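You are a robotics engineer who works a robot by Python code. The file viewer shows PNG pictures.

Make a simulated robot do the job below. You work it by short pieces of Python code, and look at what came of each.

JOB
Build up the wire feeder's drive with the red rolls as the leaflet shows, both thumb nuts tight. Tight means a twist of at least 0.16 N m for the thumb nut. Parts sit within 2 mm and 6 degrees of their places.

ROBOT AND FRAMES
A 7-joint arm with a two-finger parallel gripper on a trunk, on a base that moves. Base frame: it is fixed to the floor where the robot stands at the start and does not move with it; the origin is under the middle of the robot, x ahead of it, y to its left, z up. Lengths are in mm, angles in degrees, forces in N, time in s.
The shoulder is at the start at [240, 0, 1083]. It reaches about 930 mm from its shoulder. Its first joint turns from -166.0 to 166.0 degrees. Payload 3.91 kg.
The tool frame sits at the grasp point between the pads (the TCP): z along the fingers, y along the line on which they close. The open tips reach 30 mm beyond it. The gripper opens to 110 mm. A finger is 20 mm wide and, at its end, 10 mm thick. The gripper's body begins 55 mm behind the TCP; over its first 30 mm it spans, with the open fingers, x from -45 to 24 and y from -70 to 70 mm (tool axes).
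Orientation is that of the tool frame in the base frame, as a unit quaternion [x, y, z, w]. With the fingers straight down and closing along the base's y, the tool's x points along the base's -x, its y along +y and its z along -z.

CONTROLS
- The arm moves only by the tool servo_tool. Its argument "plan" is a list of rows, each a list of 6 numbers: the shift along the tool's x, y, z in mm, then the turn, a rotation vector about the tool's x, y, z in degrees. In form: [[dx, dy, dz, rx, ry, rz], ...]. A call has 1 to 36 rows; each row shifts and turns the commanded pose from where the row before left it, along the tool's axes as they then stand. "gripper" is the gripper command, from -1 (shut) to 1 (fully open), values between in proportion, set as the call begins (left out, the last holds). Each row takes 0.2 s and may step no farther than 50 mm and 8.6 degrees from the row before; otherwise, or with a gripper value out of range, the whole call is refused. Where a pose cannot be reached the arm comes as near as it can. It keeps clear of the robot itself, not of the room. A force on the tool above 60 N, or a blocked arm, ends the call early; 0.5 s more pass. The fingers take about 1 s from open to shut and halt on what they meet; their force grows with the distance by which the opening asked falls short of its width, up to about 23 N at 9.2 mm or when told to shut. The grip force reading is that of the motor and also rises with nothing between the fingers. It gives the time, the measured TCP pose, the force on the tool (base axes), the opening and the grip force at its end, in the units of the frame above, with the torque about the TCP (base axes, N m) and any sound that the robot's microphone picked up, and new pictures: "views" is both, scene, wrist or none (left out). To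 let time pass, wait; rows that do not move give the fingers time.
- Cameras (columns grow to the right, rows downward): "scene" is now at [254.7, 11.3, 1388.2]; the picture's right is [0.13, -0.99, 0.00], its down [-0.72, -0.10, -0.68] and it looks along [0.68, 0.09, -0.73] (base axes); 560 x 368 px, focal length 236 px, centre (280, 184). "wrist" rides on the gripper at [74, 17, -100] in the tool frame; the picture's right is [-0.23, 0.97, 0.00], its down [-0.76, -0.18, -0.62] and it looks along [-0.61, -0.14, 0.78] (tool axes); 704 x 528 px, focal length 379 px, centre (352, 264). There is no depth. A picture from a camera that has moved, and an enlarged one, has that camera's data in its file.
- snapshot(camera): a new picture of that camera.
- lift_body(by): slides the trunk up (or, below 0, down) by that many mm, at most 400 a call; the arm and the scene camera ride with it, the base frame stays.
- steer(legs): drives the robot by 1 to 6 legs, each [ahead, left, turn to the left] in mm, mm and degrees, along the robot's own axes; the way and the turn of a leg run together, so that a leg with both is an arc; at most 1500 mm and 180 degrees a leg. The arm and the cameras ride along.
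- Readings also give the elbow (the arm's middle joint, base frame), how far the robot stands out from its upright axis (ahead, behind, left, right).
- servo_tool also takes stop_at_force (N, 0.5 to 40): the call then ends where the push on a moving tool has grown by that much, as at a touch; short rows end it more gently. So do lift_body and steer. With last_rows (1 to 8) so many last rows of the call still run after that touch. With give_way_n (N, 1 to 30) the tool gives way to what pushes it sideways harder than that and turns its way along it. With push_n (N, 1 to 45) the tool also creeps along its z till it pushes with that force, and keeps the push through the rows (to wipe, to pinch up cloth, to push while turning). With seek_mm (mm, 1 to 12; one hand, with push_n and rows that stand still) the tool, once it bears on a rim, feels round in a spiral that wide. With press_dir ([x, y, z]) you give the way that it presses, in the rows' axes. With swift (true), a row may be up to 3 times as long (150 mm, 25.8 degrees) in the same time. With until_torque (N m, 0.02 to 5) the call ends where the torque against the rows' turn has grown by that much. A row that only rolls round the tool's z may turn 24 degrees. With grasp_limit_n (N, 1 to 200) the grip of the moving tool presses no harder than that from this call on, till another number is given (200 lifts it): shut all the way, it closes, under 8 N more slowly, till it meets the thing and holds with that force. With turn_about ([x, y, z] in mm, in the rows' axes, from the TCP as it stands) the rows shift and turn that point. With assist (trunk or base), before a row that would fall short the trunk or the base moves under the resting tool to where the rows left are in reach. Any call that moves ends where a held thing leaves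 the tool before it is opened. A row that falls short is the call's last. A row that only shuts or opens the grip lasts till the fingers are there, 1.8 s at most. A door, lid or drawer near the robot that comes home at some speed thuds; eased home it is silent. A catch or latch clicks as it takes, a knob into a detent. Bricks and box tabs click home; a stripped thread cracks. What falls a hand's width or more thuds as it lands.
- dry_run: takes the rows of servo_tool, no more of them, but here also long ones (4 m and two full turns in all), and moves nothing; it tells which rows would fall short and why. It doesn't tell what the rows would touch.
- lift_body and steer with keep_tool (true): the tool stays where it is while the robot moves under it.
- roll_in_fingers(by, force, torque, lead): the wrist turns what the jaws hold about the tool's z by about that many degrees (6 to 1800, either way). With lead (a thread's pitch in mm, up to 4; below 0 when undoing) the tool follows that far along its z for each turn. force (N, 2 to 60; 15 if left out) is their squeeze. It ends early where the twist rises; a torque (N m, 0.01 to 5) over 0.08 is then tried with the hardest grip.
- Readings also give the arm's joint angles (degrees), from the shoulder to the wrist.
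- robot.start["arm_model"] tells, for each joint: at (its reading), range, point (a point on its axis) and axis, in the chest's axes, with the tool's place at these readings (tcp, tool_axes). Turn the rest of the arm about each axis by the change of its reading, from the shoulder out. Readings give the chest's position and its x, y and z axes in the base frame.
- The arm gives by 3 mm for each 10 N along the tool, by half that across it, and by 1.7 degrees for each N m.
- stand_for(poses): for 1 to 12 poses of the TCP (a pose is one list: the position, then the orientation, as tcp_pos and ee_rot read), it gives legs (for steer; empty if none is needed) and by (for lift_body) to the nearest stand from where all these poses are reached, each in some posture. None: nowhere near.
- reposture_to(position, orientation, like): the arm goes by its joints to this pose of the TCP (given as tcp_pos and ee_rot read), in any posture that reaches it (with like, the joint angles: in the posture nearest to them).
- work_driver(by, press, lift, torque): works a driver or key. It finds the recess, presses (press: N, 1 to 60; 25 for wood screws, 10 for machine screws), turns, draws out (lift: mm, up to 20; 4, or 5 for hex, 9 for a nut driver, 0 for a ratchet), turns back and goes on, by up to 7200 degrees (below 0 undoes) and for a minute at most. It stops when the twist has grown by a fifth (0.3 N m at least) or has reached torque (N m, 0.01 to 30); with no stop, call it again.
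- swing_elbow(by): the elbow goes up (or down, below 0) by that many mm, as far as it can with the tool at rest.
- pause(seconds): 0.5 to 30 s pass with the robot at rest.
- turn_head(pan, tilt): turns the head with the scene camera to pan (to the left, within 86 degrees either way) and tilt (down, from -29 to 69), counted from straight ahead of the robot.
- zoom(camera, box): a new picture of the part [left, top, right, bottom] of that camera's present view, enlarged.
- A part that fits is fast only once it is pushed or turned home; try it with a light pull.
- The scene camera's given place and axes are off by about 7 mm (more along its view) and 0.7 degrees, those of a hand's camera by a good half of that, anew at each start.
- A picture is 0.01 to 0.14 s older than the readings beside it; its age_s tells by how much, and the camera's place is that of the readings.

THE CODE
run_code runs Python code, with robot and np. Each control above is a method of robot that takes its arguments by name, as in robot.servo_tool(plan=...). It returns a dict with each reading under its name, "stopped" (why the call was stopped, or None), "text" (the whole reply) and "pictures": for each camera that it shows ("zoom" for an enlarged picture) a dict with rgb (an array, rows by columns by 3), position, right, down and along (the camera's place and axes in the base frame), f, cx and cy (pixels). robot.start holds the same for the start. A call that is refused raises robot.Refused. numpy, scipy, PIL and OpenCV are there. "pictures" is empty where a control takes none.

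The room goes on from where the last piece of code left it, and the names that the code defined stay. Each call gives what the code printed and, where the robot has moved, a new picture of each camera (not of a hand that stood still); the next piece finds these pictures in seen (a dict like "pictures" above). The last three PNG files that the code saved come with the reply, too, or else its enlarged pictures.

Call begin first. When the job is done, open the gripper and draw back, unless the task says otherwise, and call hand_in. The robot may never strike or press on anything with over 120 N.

Request:
begin()

```text
The code runs in /workdir/runs/start0.
time_s: 0.0
tcp_pos: [364.5, -279.5, 1138.9]
ee_rot: [0.001, 1.0, -0.001, 0.0]
contact_force: [-0.2, -0.3, -1.1]
ft_torque: [0.01, 0.03, 0.0]
width: 109.7
grasp_force: 0.1
joint angles: [4.0, 100.7, 49.6, 123.8, 55.8, 115.2, 40.4]
elbow: [587.3, -51.0, 1172.5]
trunk travel left (down, up): [-598.0, 85.0]
robot x, y, heading: [1.3, -0.7, 0.2]
stands out: [657.0, 340.0, 340.0, 349.0]
chest position: [140.0, 0.1, 1083.4]
chest axes: [[1.0, 0.0, 0.0], [0.0, 1.0, 0.0], [0.0, 0.0, 1.0]]
head pan, tilt: [7.6, 46.8]
at 0 s; pictures: scene, wrist
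```

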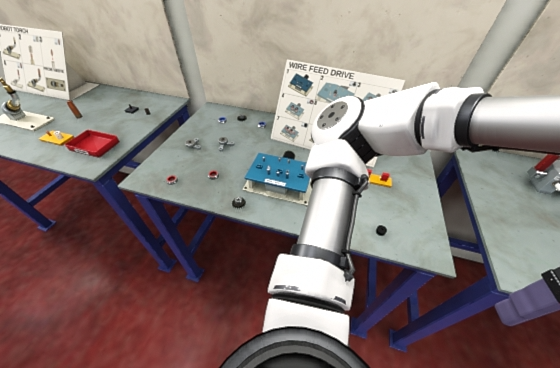

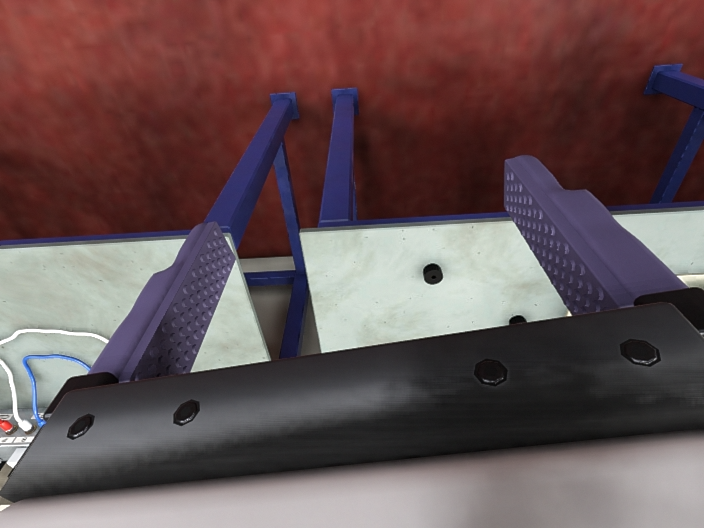

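```python
print(robot.start.keys())
print(robot.start['arm_model'])
for k,v in robot.start['pictures'].items():
    print(k,{a:b for a,b in v.items() if a!='rgb'})
r=robot.zoom(camera='scene',box=[265,50,415,160])
r=robot.zoom(camera='scene',box=[150,100,290,220])
r=robot.zoom(camera='scene',box=[230,135,330,215])
print(r['text'])
```

```text
dict_keys(['stopped', 'text', 'time_s', 'tcp_pos', 'ee_rot', 'contact_force', 'ft_torque', 'width', 'grasp_force', 'joint angles', 'elbow', 'trunk travel left (down, up)', 'robot x, y, heading', 'stands out', 'chest position', 'chest axes', 'head pan, tilt', 'pictures', 'arm_model'])
{'at': [4.04, 100.75, 49.6, 123.77, 55.78, 115.16, 40.38], 'range': [[-164.0, 164.0], [-66.0, 124.0], [-147.0, 147.0], [2.0, 147.0], [-164.0, 164.0], [-115.0, 115.0], [-172.0, 172.0]], 'point': [[100.0, 0.0, 100.0], [100.0, 0.0, 0.0], [205.8, -7.5, 20.1], [446.7, -51.4, 89.6], [392.5, -135.7, 156.6], [223.7, -279.1, 260.8], [223.7, -279.1, 190.8]], 'axis': [[0.0, 0.0, -1.0], [-0.0704, -0.9975, 0.0], [0.98, -0.0692, 0.1865], [0.096, -0.6565, -0.7482], [-0.6896, -0.5859, 0.4256], [0.6475, -0.762, 0.0001], [-0.0003, -0.0004, -1.0]], 'slides': [False, False, False, False, False, False, False], 'tcp': [223.7, -279.2, 55.8], 'tool_axes': [[-1.0, 0.0005, 0.0003], [0.0005, 1.0, -0.0004], [-0.0003, -0.0004, -1.0]]}
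scene {'position': array([ 254.7,   11.3, 1388.2]), 'right': array([ 0.1319, -0.9913,  0.    ]), 'down': array([-0.7223, -0.0961, -0.6849]), 'along': array([ 0.6789,  0.0903, -0.7286]), 'f': 235.6, 'cx': 280.0, 'cy': 184.0, 'age_s': 0.037}
wrist {'position': array([ 289.6, -261.5, 1238.6]), 'right': array([2.279e-01, 9.737e-01, 8.000e-04]), 'down': array([ 0.7616, -0.1787,  0.623 ]), 'along': array([ 0.6067, -0.1414, -0.7823]), 'f': 378.8, 'cx': 352.0, 'cy': 264.0, 'age_s': 0.021}
4.60 times; it has an f, cx and cy of its own
at 0 s; pictures: 002_zoom.png, 003_zoom.png, 004_zoom.png
```

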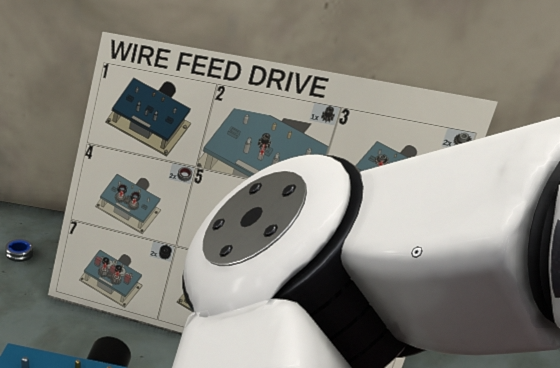

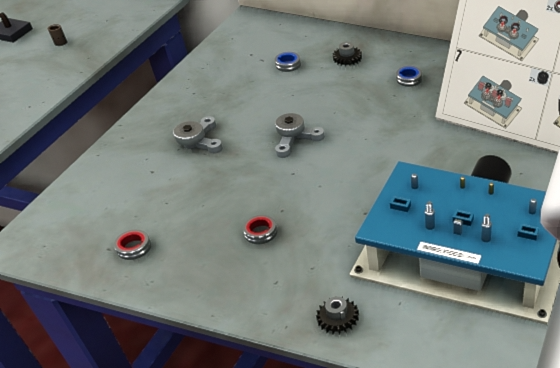

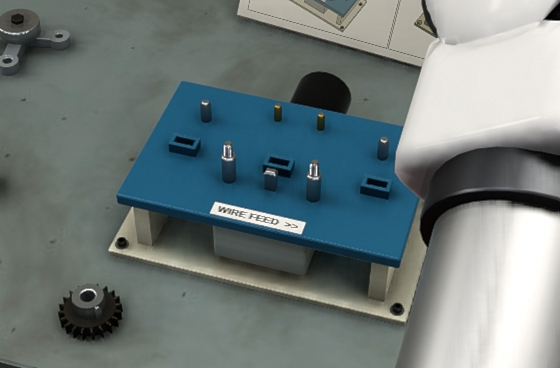

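```python
import numpy as np, cv2
from PIL import Image
from scipy.spatial.transform import Rotation as Rot
np.set_printoptions(precision=2,suppress=True,linewidth=150)
def ray(c,u,v):
    d=np.array(c['along'])+np.array(c['right'])*(u-c['cx'])/c['f']+np.array(c['down'])*(v-c['cy'])/c['f']
    return np.array(c['position'],float),d/np.linalg.norm(d)
def onz(c,u,v,z):
    p,d=ray(c,u,v); return p+d*(z-p[2])/d[2]
def tri(obs):
    A=np.zeros((3,3));b=np.zeros(3);rs=[]
    for c,u,v in obs:
        p,d=ray(c,u,v);M=np.eye(3)-np.outer(d,d);A+=M;b+=M@p;rs.append((p,M))
    x=np.linalg.solve(A,b)
    return x,[round(float(np.linalg.norm(M@(x-p))),2) for p,M in rs]
def proj(c,P):
    q=np.array(P,float)-c['position'];z=q@c['along']
    return np.stack([c['cx']+c['f']*(q@c['right'])/z,c['cy']+c['f']*(q@c['down'])/z],-1)
S0=robot.start['pictures']['scene'];W0=robot.start['pictures']['wrist']
x,e=tri([(S0,381,230),(W0,432,273)]);print(x,e)
x2,e=tri([(S0,456,277),(W0,300,230)]);print(x2,e)
zt=x2[2]
for n,(u,v) in dict(red1=(172,180),red2=(213,175),gear=(239,203),drive=(277,180),arm1=(194,145),arm2=(225,143),blue=(222,119),pin=(241,118),leafBL=(270,139),cornerFL=(119,186),cornerBL=(207,103),yellow=(380,180)).items():
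    print(n,onz(S0,u,v,zt))
```

```text
[ 656.89 -227.09  812.81] [4.79, 4.79]
[ 547.47 -394.    803.86] [4.48, 4.48]
red1 [768.72 456.58 803.86]
red2 [811.21 323.98 803.86]
gear [700.27 201.44 803.86]
drive [816.63  96.51 803.86]
arm1 [967.35 455.86 803.86]
arm2 [996.67 335.81 803.86]
blue [1170.45  402.04  803.86]
pin [1190.32  317.56  803.86]
leafBL [1047.71  158.64  803.86]
cornerFL [718.27 621.48 803.86]
cornerBL [1305.    521.41  803.86]
yellow [ 863.63 -256.69  803.86]
at 0 s; pictures: none, as the robot has not moved
```

```python
ST={'r':robot.start}
def upd(r):
    if 'tcp_pos' in r: ST['r']=r
    return r
def P(): return np.array(ST['r']['tcp_pos'],float)
def Rm(): return Rot.from_quat(ST['r']['ee_rot'])
def brief(r=None):
    r=r or ST['r']
    R=Rot.from_quat(r['ee_rot']).as_matrix()
    print('t',r['time_s'],'p',np.array(r['tcp_pos']),'z',R[:,2].round(3).tolist(),'yaw %.1f'%np.degrees(np.arctan2(-R[1,0],-R[0,0])),'F',r['contact_force'],'T',r['ft_torque'],'w',r['width'],'g',r['grasp_force'],'J',r['joint angles'],'stop',r['stopped'])
def Rdown(yaw=0,pitch=0):
    # yaw about base z ; pitch>0 tilts fingers forward (away from camera side)
    return Rot.from_euler('z',yaw,degrees=True)*Rot.from_euler('y',-pitch,degrees=True)*Rot.from_quat([0,1,0,0])
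def rows_to(p0,R0,p1,R1,step=40,astep=7,n=None):
    p0=np.array(p0,float);p1=np.array(p1,float)
    rv=(R0.inv()*R1).as_rotvec()
    if n is None: n=int(max(1,np.ceil(np.linalg.norm(p1-p0)/step),np.ceil(np.degrees(np.linalg.norm(rv))/astep)))
    rows=[];R=R0
    for i in range(n):
        d=R.inv().apply((p1-p0)/n)
        rows.append([float(a) for a in list(d)+list(np.degrees(rv/n))])
        R=R*Rot.from_rotvec(rv/n)
    return rows
def servo(plan,**k):
    return upd(robot.servo_tool(plan=plan,**k))
def move(p,R=None,step=40,astep=7,show=True,**k):
    R=Rm() if R is None else R
    rows=rows_to(P(),Rm(),p,R,step,astep)
    while rows:
        r=servo(rows[:36],**k);rows=rows[36:]
        if r['stopped']: break
    if show: brief(r)
    return r
def dry(p,R=None):
    R=Rm() if R is None else R
    r=robot.dry_run(plan=rows_to(P(),Rm(),p,R,49,8.5)[:36]);print(r['text']);return r
def save(c,name):
    Image.fromarray(np.asarray(c['rgb']).astype(np.uint8)).save(name)
dry([620,-200,1120],Rdown(0,20))
dry([650,-100,1100],Rdown(-10,20))
```

```text
every row is in reach
every row is in reach
at 0 s; pictures: scene, wrist
```

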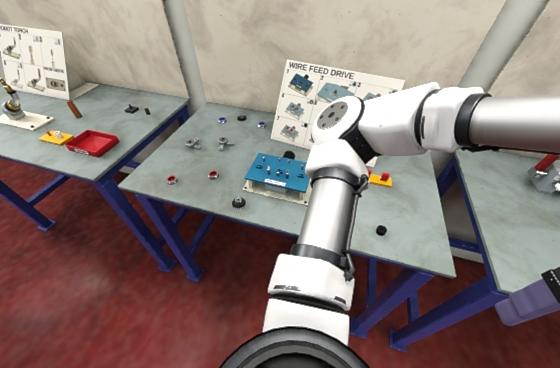

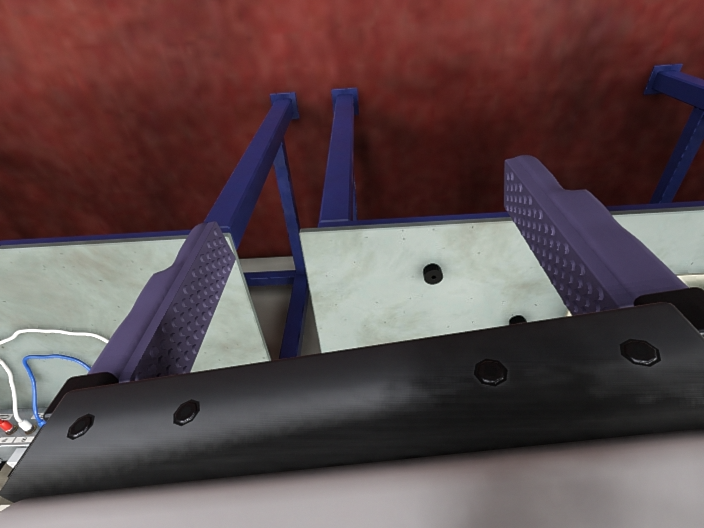

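```python
dry([760,-30,1120],Rdown(0,45))
r=move([760,-30,1120],Rdown(0,45))
```

```text
every row is in reach
t 3.0 p [ 757.7  -27.7 1121.4] z [0.706, 0.004, -0.708] yaw -0.1 F [-0.3, -0.4, -0.2] T [-0.03, 0.0, -0.01] w 109.7 g 0.1 J [-57.6, 100.3, 65.6, 120.7, 109.2, 86.0, 116.0] stop None
at 3 s; pictures: scene, wrist
```

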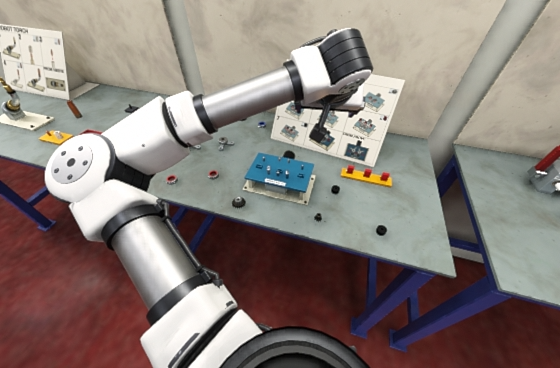

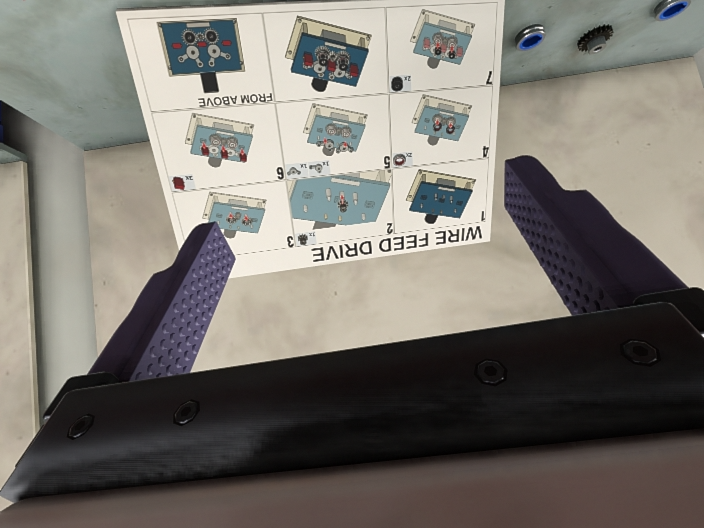

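```python
def zoom(cam,box): return robot.zoom(camera=cam,box=[int(round(b)) for b in box])['pictures']['zoom']
def zsave(cam,box,name,flip=False,sc=1):
    c=zoom(cam,box);im=Image.fromarray(np.asarray(c['rgb']).astype(np.uint8))
    if flip: im=im.rotate(180)
    if sc!=1: im=im.resize((int(im.width*sc),int(im.height*sc)),Image.LANCZOS)
    im.save(name);return c
zsave('wrist',[385,155,502,243],'a.png',True,1.4)
zsave('wrist',[280,163,397,251],'b.png',True,1.4)
zsave('wrist',[175,170,292,258],'c.png',True,1.4)
```

```text
at 3 s; pictures: a.png, b.png, c.png
```

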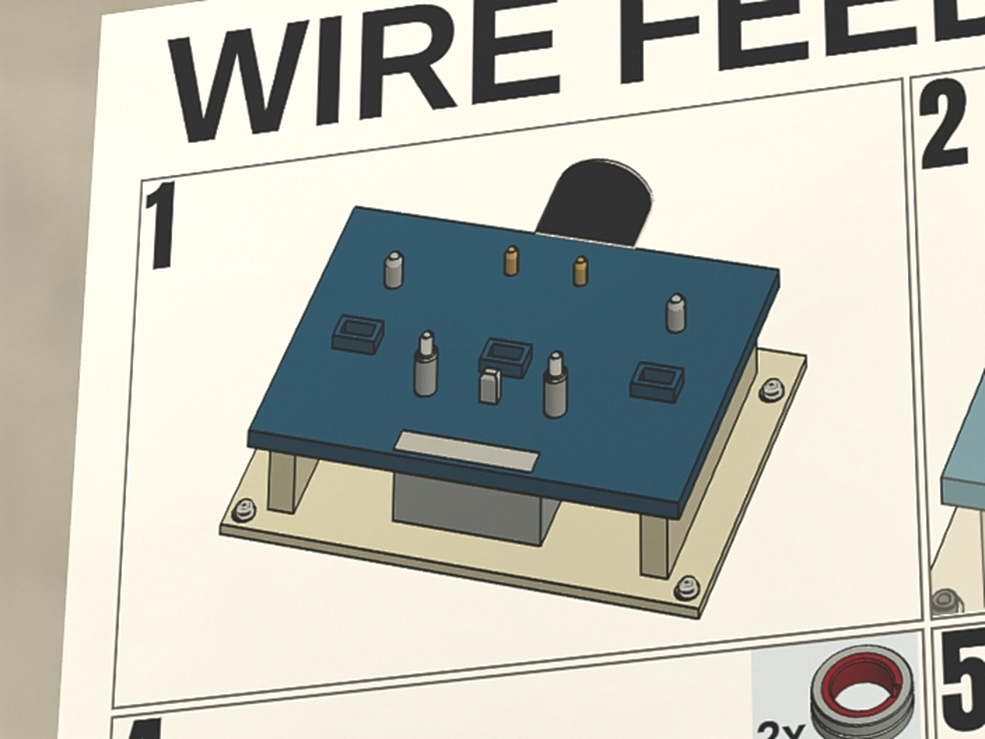

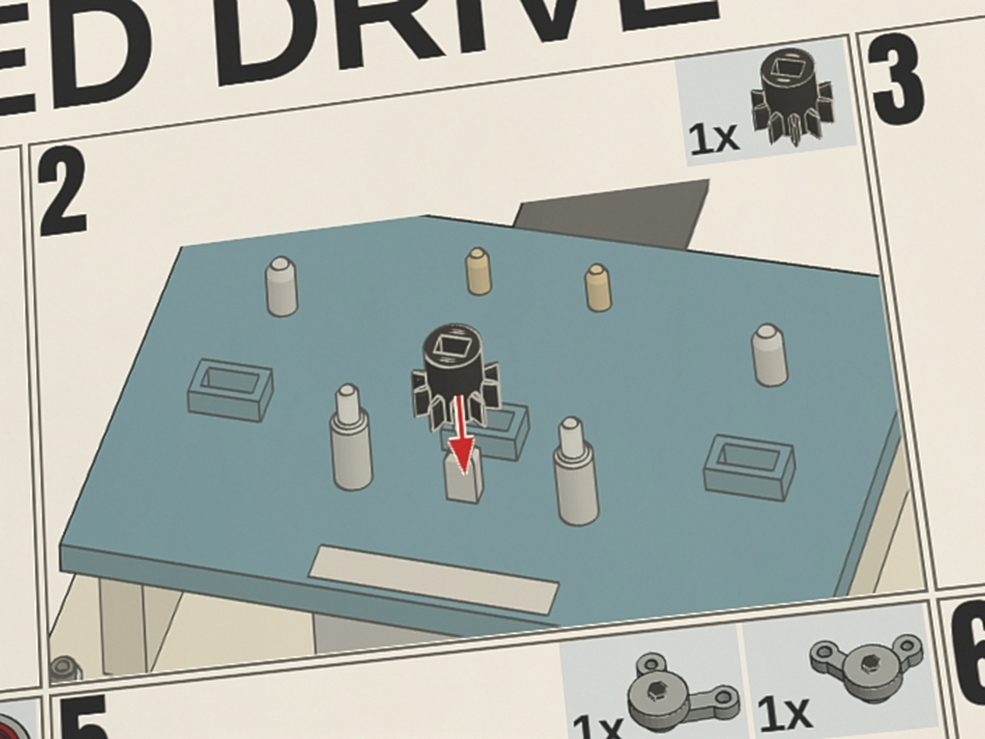

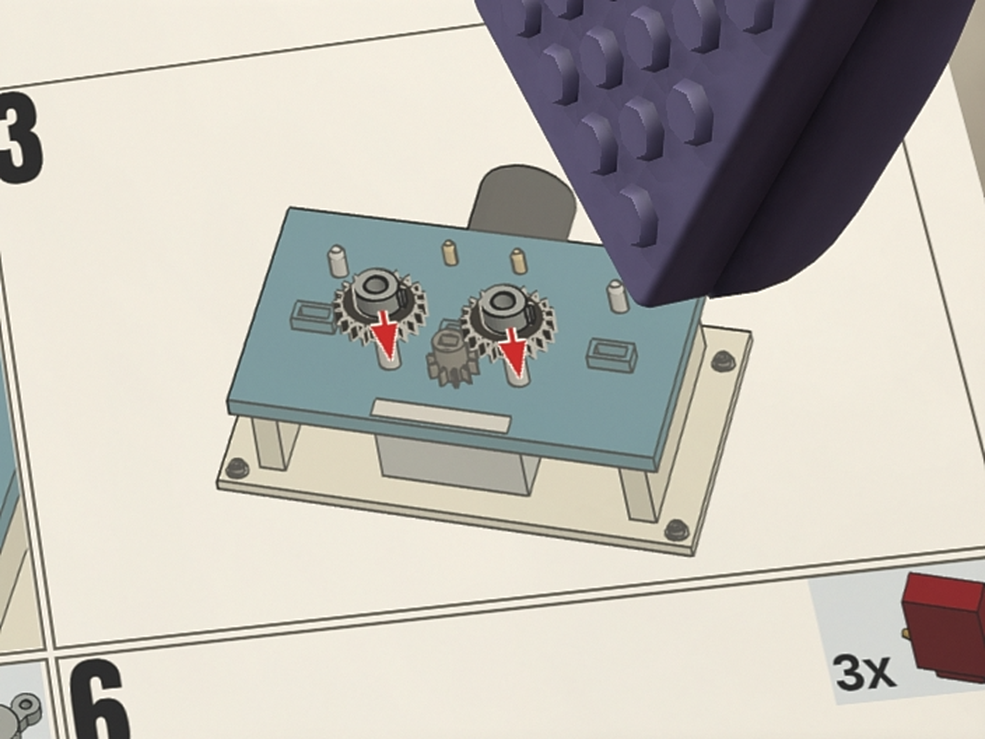

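```python
zsave('wrist',[385,82,502,170],'a.png',True,1.4)
zsave('wrist',[275,92,392,180],'b.png',True,1.4)
zsave('wrist',[160,103,277,191],'c.png',True,1.4)
```

```text
at 3 s; pictures: a.png, b.png, c.png
```

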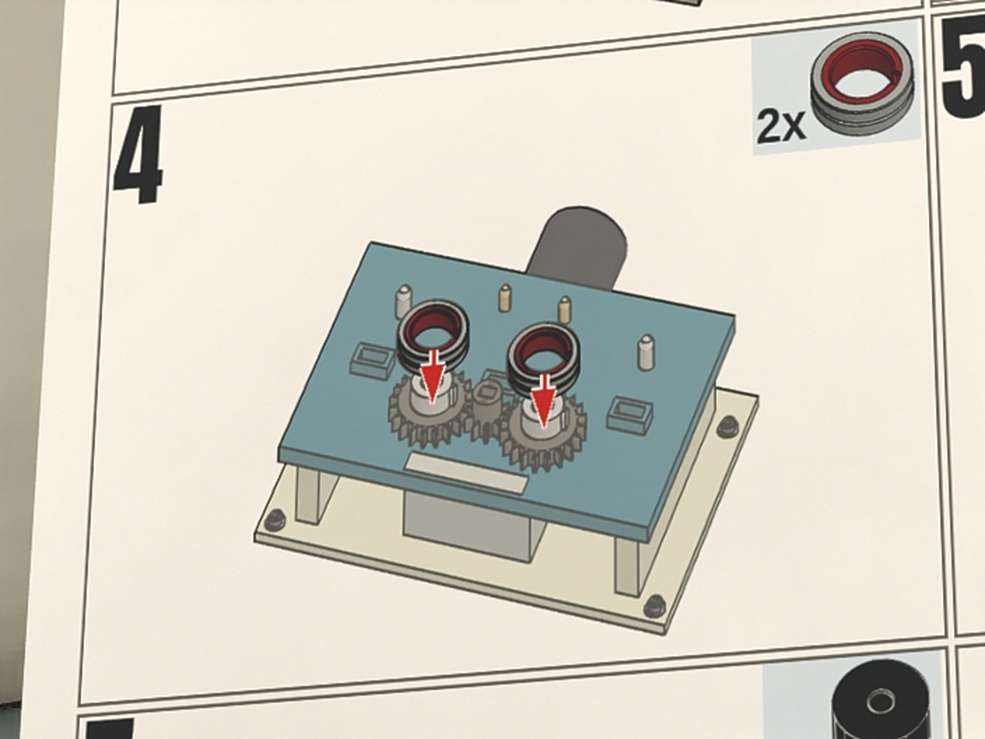

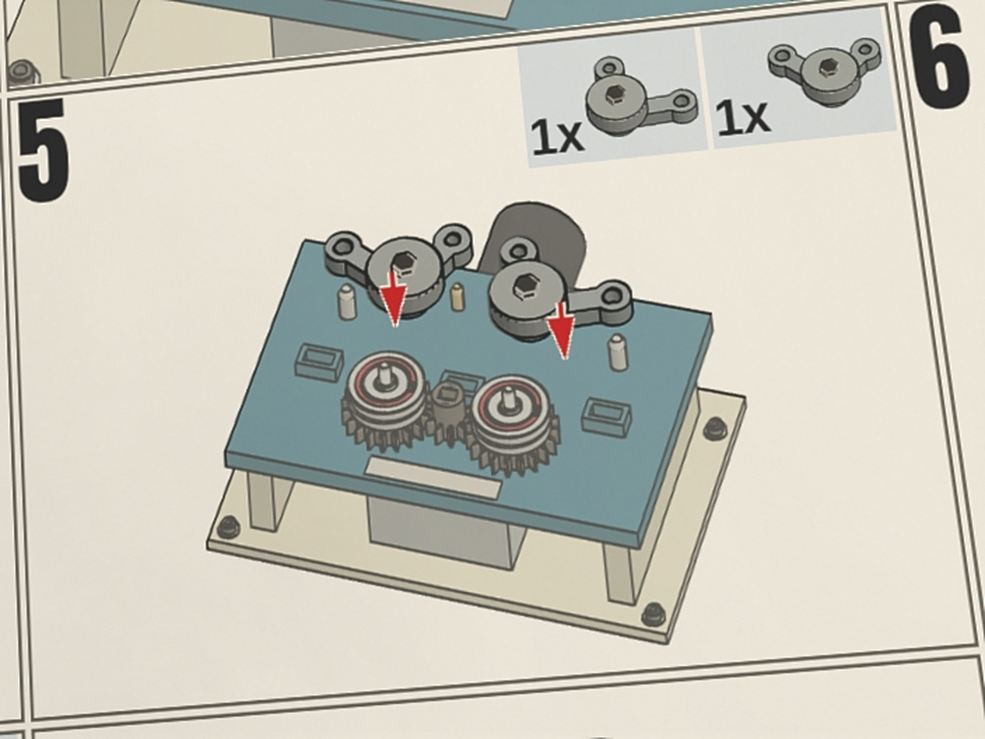

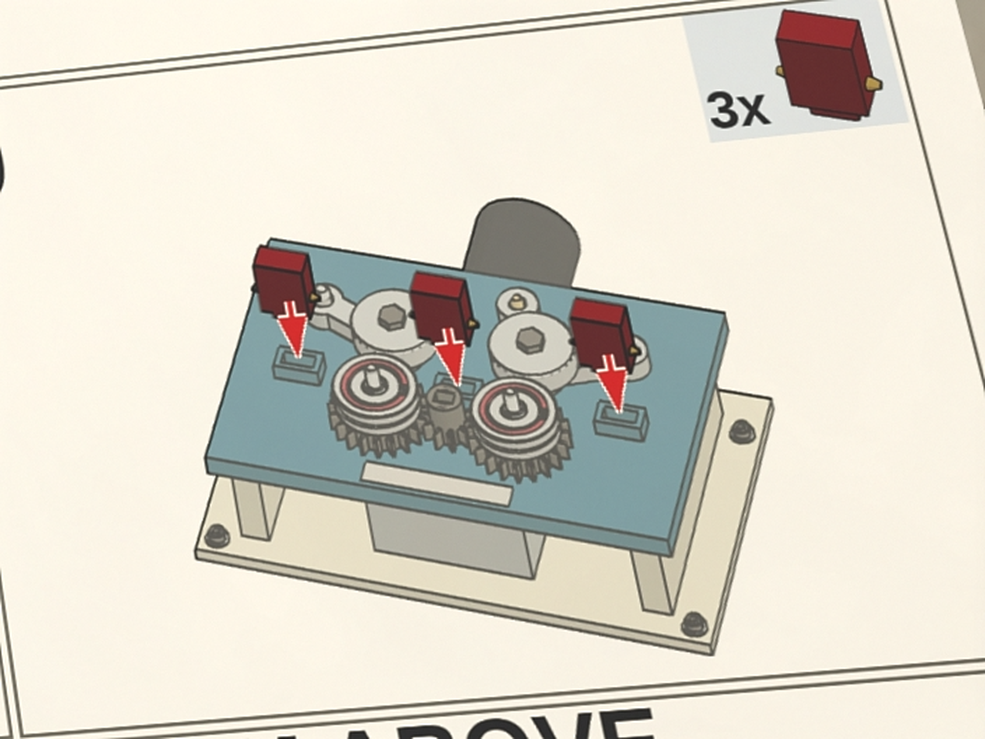

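```python
zsave('wrist',[385,4,502,92],'a.png',True,1.4)
zsave('wrist',[268,8,388,98],'b.png',True,1.4)
zsave('wrist',[140,12,270,110],'c.png',True,1.4)
```

```text
at 3 s; pictures: a.png, b.png, c.png
```

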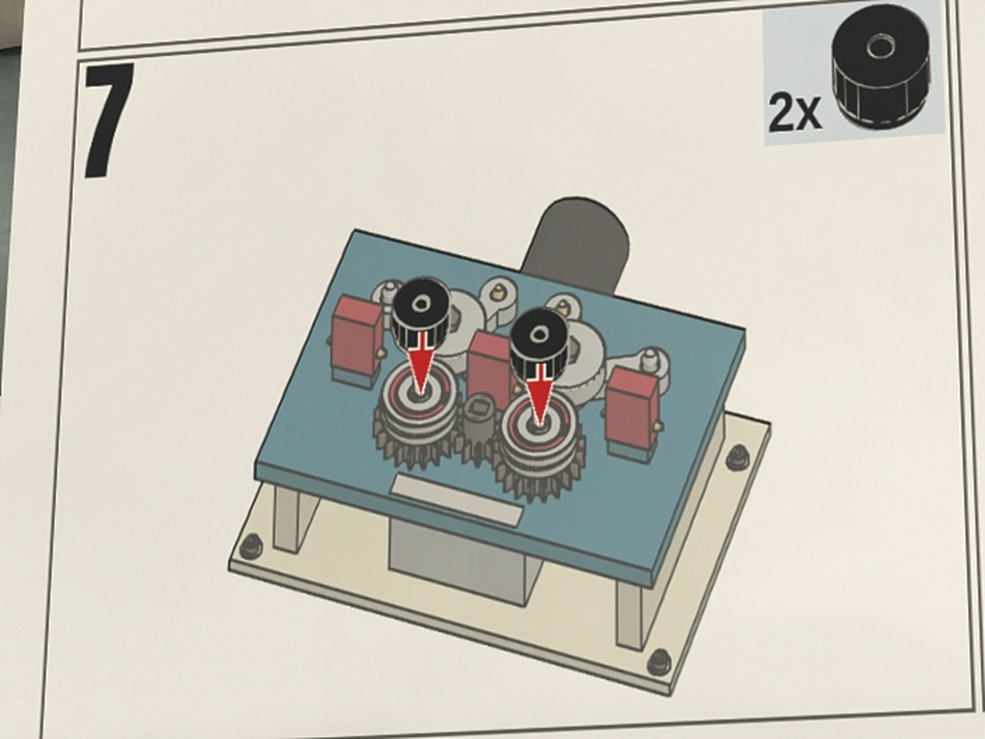

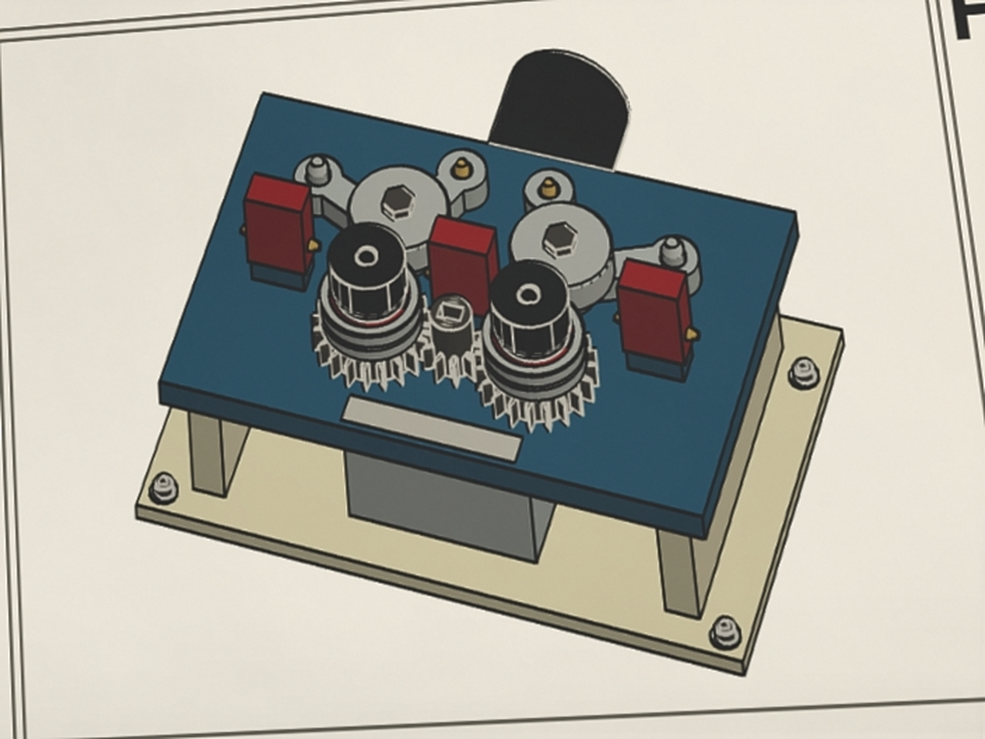

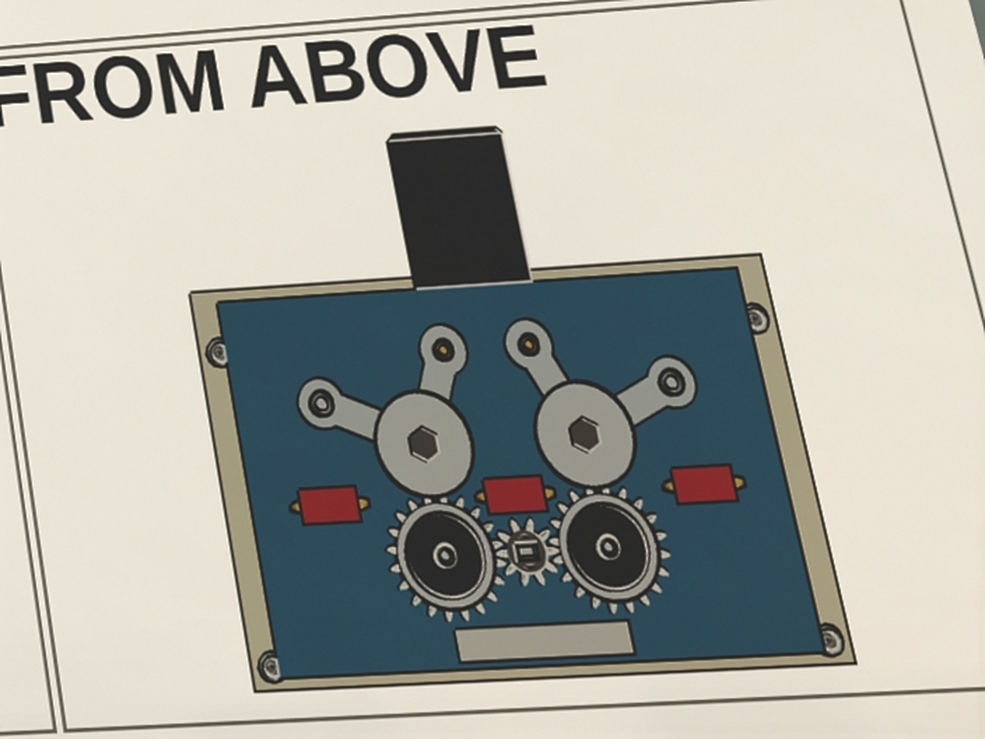

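```python
S1=seen['scene'];W1=seen['wrist']
zsave('scene',[300,155,400,245],'a.png',False,1.6)
zsave('wrist',[388,148,418,170],'b.png',True,1)
zsave('wrist',[500,0,704,70],'c.png',True,1.4)
```

```text
at 3 s; pictures: a.png, b.png, c.png
```

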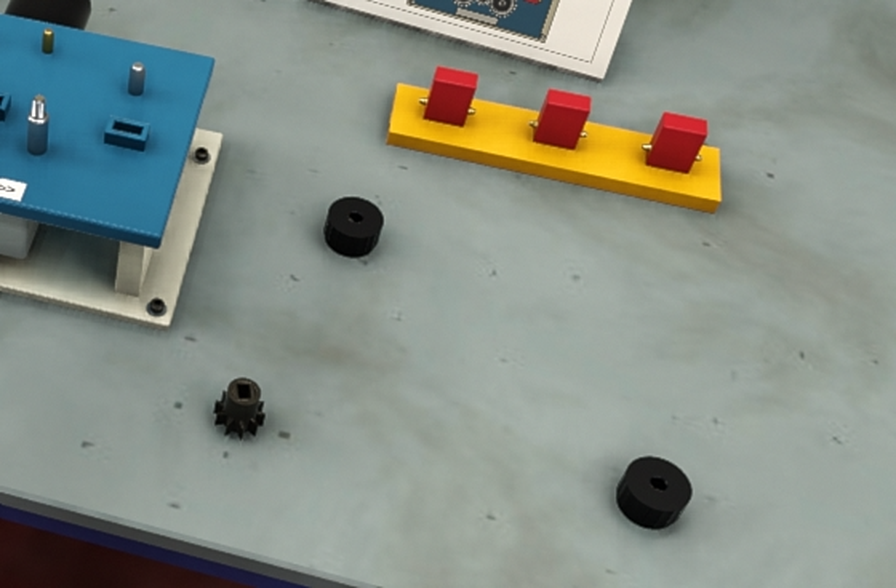

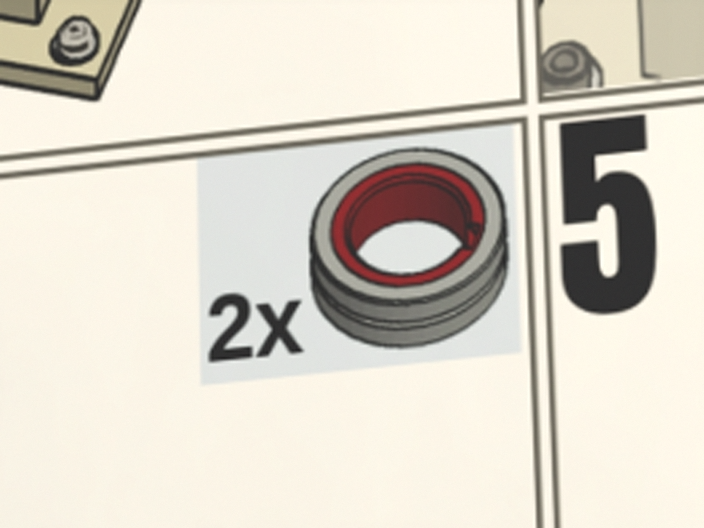

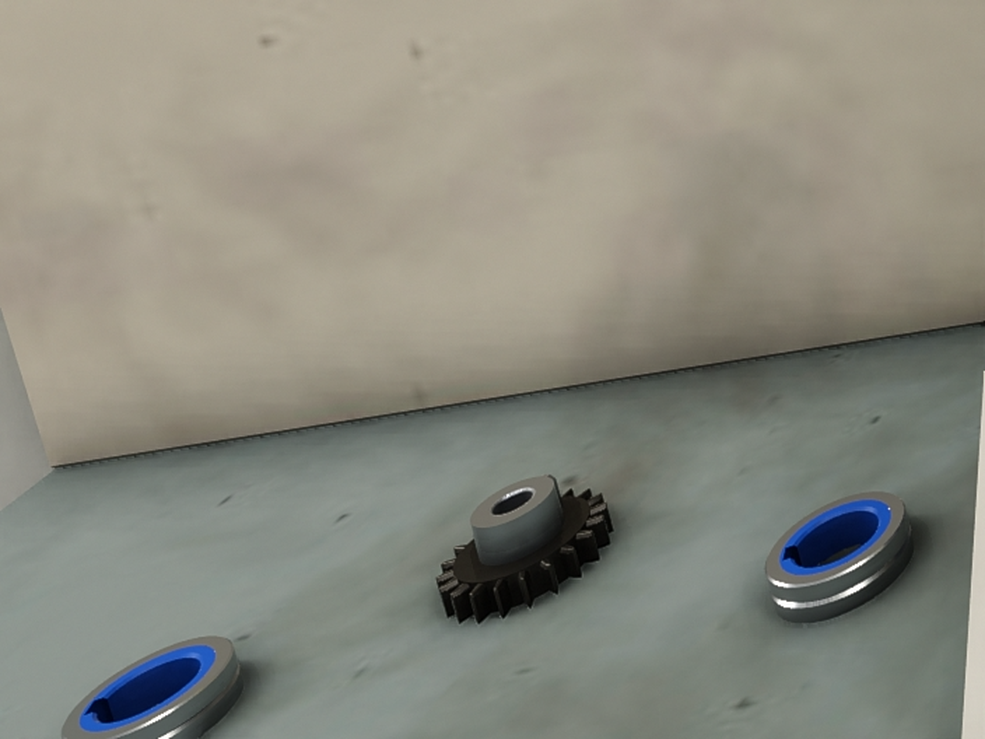

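```python
for n,(u,v) in dict(pinion=(318,217),nut1=(336,189),nut2=(381,231),g1=(350,171),g3=(385,178),leafBR=(373,167)).items():
    print(n,onz(S1,u,v,812))
r=move([620,-30,1100],Rdown(0,10))
print(r['elbow'])
r=upd(robot.steer(legs=[[170,150,-10]]));print(r['text'])
```

```text
pinion [672.69 -46.87 812.  ]
nut1 [ 792.76 -103.03  812.  ]
nut2 [ 647.9  -224.22  812.  ]
g1 [ 886.03 -154.64  812.  ]
g3 [ 866.42 -271.36  812.  ]
leafBR [ 918.12 -238.09  812.  ]
t 4.4 p [ 621.6  -31.7 1098.9] z [0.179, -0.006, -0.984] yaw 0.1 F [-1.1, 0.4, -0.1] T [-0.04, 0.01, 0.0] w 109.7 g 0.3 J [-59.7, 104.7, 60.8, 122.2, 70.9, 101.5, 111.8] stop None
[438.5, 279.6, 1191.0]
time_s: 6.5
tcp_pos: [789.0, -4.5, 1099.0]
ee_rot: [0.085, 0.992, -0.009, 0.089]
contact_force: [0.4, 0.3, 0.2]
ft_torque: [0.03, -0.01, -0.02]
width: 109.7
grasp_force: 0.1
joint angles: [-59.7, 104.7, 60.8, 122.2, 70.8, 101.5, 111.8]
elbow: [667.2, 333.3, 1191.1]
trunk travel left (down, up): [-596.0, 87.0]
robot x, y, heading: [181.5, 136.2, -9.9]
stands out: [655.0, 340.0, 346.0, 340.0]
chest position: [320.6, 109.3, 1080.8]
chest axes: [[0.985, -0.1726, -0.0003], [0.1726, 0.985, -0.0003], [0.0003, 0.0002, 1.0]]
head pan, tilt: [7.6, 46.8]
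at 7 s; pictures: scene, wrist
```

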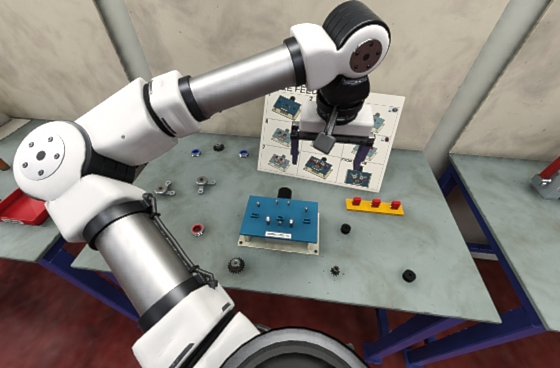

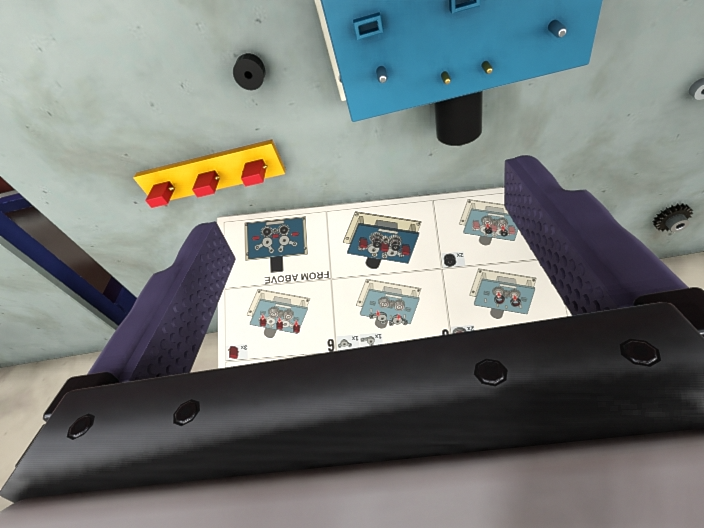

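```python
dry([790,85,1000],Rdown(-10,0))
r=move([790,85,1000],Rdown(-10,0));print(r['elbow'])
```

```text
every row is in reach
t 7.8 p [ 788.6   85.3 1000.6] z [0.003, -0.006, -1.0] yaw -9.9 F [-0.1, 1.0, 0.3] T [0.0, -0.01, 0.02] w 109.7 g 0.1 J [-73.8, 100.4, 74.6, 126.0, 72.5, 95.6, 125.4] stop None
[607.3, 398.0, 1156.3]
at 8 s; pictures: scene, wrist
```

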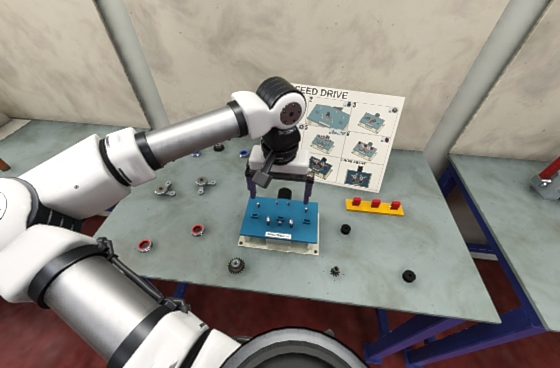

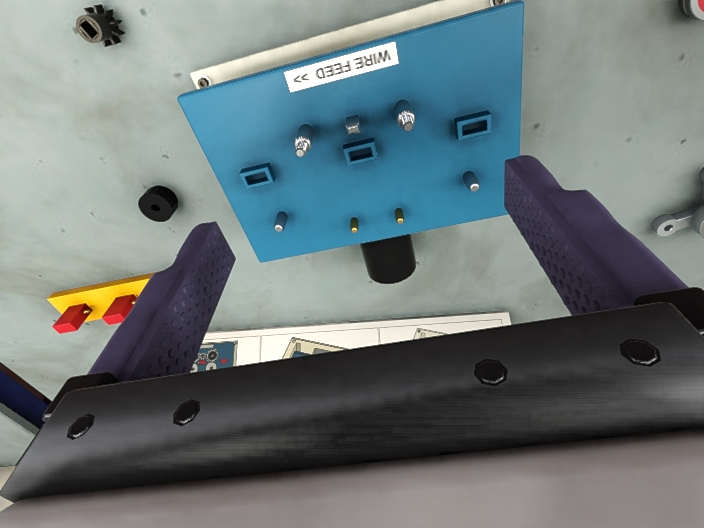

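```python
W3=seen['wrist'];S3=seen['scene']
for n,w,s in [('FR',(178,97),(317,243)),('FL',(524,1),(239,234)),('BR',(260,262),(318,203))]:
    print(n,tri([(W3,*w),(S3,*s)]))
zsave('wrist',[230,60,500,262],'a.png',True,1.5)
```

```text
FR (array([735.34,  -7.94, 848.48]), [3.73, 3.73])
FL (array([772.66, 197.27, 839.83]), [0.43, 0.43])
BR (array([863.76, -28.36, 852.84]), [4.75, 4.75])
at 8 s; pictures: a.png
```

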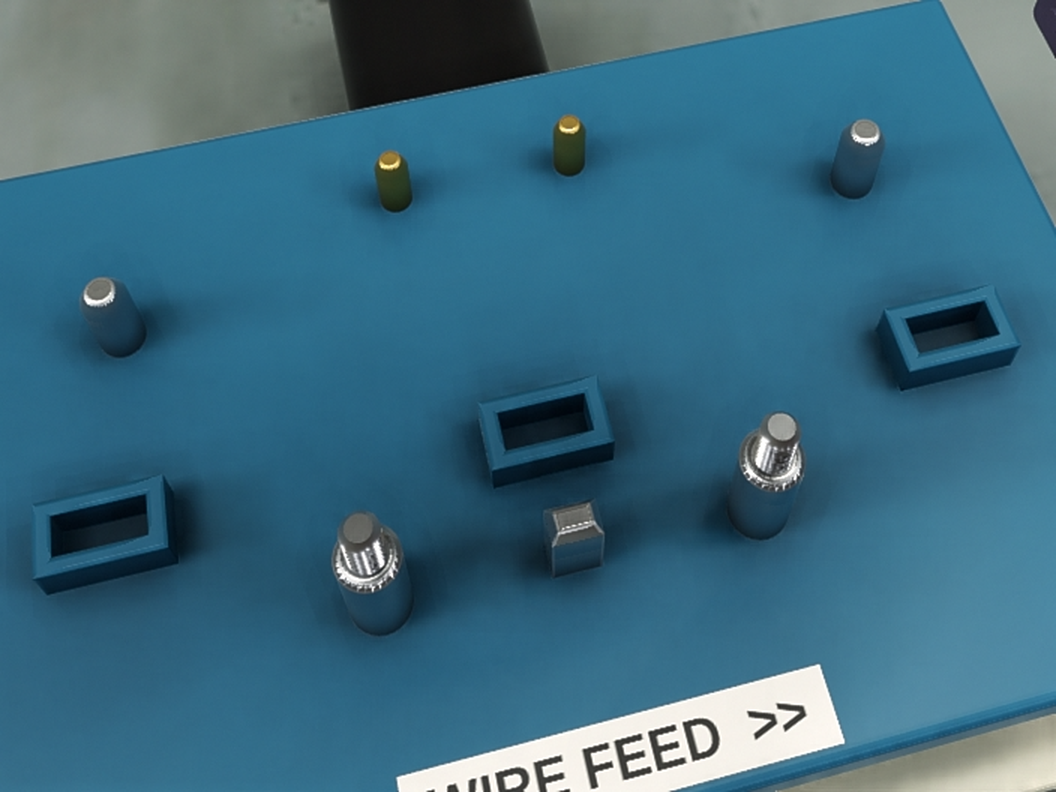

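```python
def zat(cam,c,Pts,margin=12,name=None,flip=True,sc=1,minw=0):
    uv=proj(c,np.array(Pts).reshape(-1,3));lo=uv.min(0)-margin;hi=uv.max(0)+margin
    W,H=(704,528) if cam=='wrist' else (560,368)
    w=max(hi[0]-lo[0],(hi[1]-lo[1])*W/H,minw);w=min(w,W);h=w*H/W;ce=(lo+hi)/2
    l=np.clip(ce[0]-w/2,0,W-w);t=np.clip(ce[1]-h/2,0,H-h)
    box=[l,t,l+w,t+h]
    return zsave(cam,box,name,flip,sc) if name else zoom(cam,box)
def snap(cam='wrist'):
    r=robot.snapshot(camera=cam);return r['pictures'][cam]
def still(n=2,**k): return servo([[0]*6]*n,**k)
zp=848
feat0={'shR':onz(W3,300,152,zp+35),'shL':onz(W3,408,127,zp+35),'pR':onz(W3,278,229,zp+18),'pL':onz(W3,475,187,zp+18),'bR':onz(W3,354,230,zp+15),'bL':onz(W3,400,221,zp+15),
 'l1':onz(W3,285,70,zp),'l2':onz(W3,397,42,zp),'l3':onz(W3,399,63,zp),'l4':onz(W3,290,93,zp)}
for k,v in feat0.items():print(k,v)
C0=np.array([795,85,zp+5.])
CAL=[]
def calview(yaw,pitch,dist,roll=0,off=(0,0,0)):
    R=Rdown(yaw,pitch)*Rot.from_euler('x',roll,degrees=True)
    p=C0+np.array(off)-R.apply([0,0,dist])
    d=robot.dry_run(plan=rows_to(P(),Rm(),p,R,49,8.5))
    if 'every row' not in d['text']: print('skip',yaw,pitch,d['text']);return
    r=move(p,R);still(2)
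    c=snap();z=zat('wrist',c,list(feat0.values()),15)
    CAL.append(dict(r=ST['r'],full=c,z=z));print(' elbow',r['elbow'])
c=snap();CAL.append(dict(r=ST['r'],full=c,z=zat('wrist',c,list(feat0.values()),15)))
calview(-10,0,100)
calview(-10,20,110)
calview(-45,0,110)
calview(30,0,110)
calview(80,0,110)
print(len(CAL))
```

```text
shR [788.01  52.48 883.  ]
shL [798.89 115.95 883.  ]
pR [839.28   4.85 866.  ]
pL [861.64 145.39 866.  ]
bR [863.72  55.35 863.  ]
bL [869.56  89.52 863.  ]
l1 [750.14  57.96 848.  ]
l2 [762.56 124.99 848.  ]
l3 [773.41 122.56 848.  ]
l4 [762.83  54.39 848.  ]
t 8.7 p [795.6  85.5 950.3] z [-0.002, 0.004, -1.0] yaw -10.4 F [-1.0, -0.4, 0.5] T [0.02, 0.02, -0.02] w 109.7 g 0.0 J [-72.9, 97.4, 81.3, 127.0, 78.8, 92.7, 125.6] stop None
 elbow [613.4, 393.5, 1134.2]
t 10.3 p [760.2  90.2 956.8] z [0.334, -0.054, -0.941] yaw -9.6 F [-0.9, 0.5, -0.8] T [-0.02, -0.01, 0.01] w 109.7 g 0.1 J [-85.3, 95.1, 76.7, 145.7, 93.7, 83.9, 117.9] stop None
 elbow [541.8, 432.2, 1123.3]
t 12.6 p [793.9  84.9 965. ] z [0.004, -0.002, -1.0] yaw -45.3 F [-0.4, -0.3, 0.3] T [0.01, 0.01, -0.03] w 109.7 g 0.1 J [-73.3, 97.5, 79.0, 127.2, 77.5, 93.9, 160.3] stop None
 elbow [610.8, 395.7, 1138.2]
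t 15.9 p [794.6  84.9 961.6] z [-0.006, 0.0, -1.0] yaw 30.1 F [0.0, -0.1, -1.4] T [-0.01, -0.01, 0.0] w 109.7 g 0.0 J [-74.2, 104.5, 82.8, 126.7, 73.8, 87.2, 87.0] stop None
 elbow [602.8, 390.7, 1176.2]
t 18.4 p [795.4  85.5 963.3] z [0.001, -0.002, -1.0] yaw 80.0 F [-0.1, -0.5, 0.2] T [0.01, -0.01, -0.03] w 109.7 g 0.0 J [-74.8, 108.0, 84.0, 126.9, 72.2, 83.8, 38.1] stop None
 elbow [595.8, 386.0, 1195.1]
6
at 19 s; pictures: scene, wrist, 046_zoom.png, 051_zoom.png, 056_zoom.png
```

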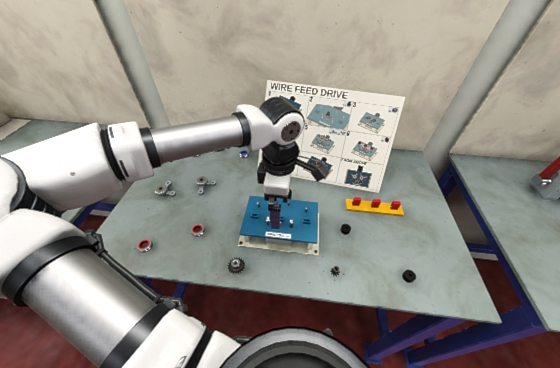

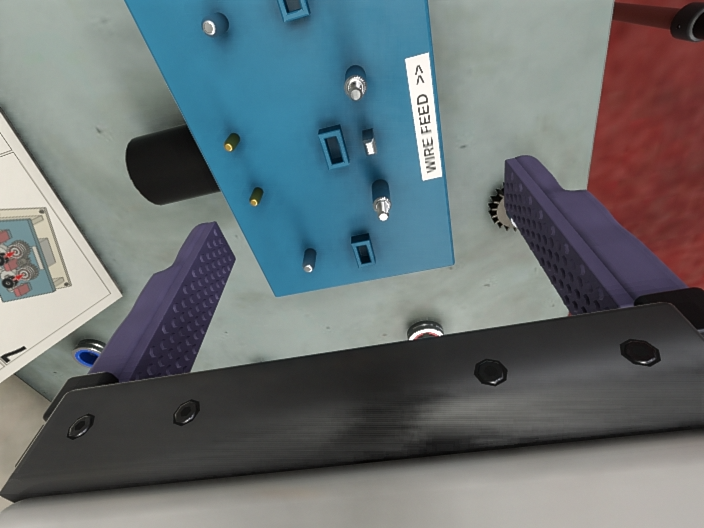

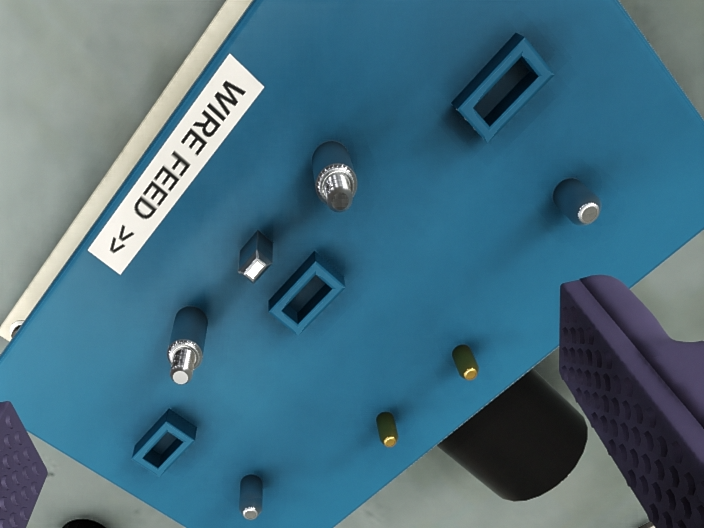

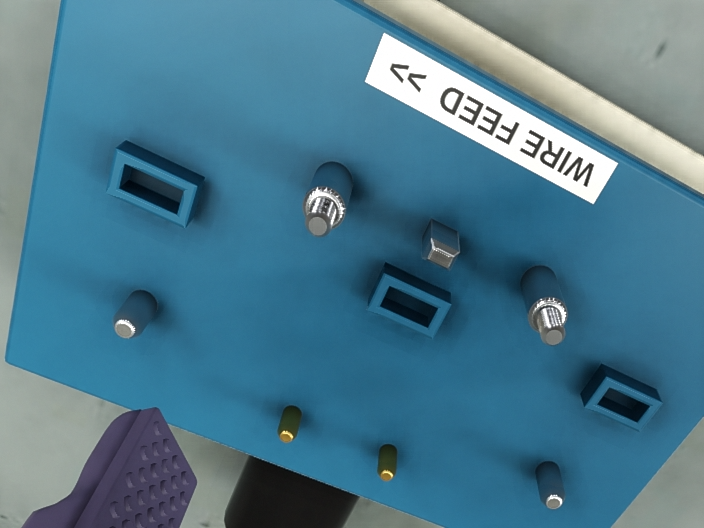

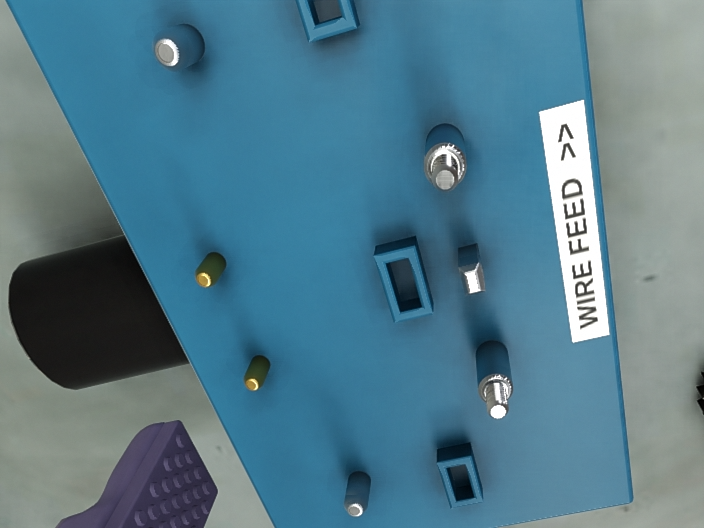

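```python
calview(150,0,110)
save(CAL[0]['z'],'a.png');save(CAL[1]['z'],'b.png');save(CAL[2]['z'],'c.png')
```

```text
t 21.4 p [793.8  85.2 964.6] z [0.002, 0.001, -1.0] yaw 150.2 F [-0.3, 0.5, -0.3] T [0.0, -0.01, 0.01] w 109.7 g 0.1 J [-74.9, 109.6, 84.6, 126.8, 71.2, 82.6, -31.7] stop None
 elbow [597.4, 385.6, 1206.0]
at 22 s; pictures: scene, wrist, a.png, b.png, c.png
```

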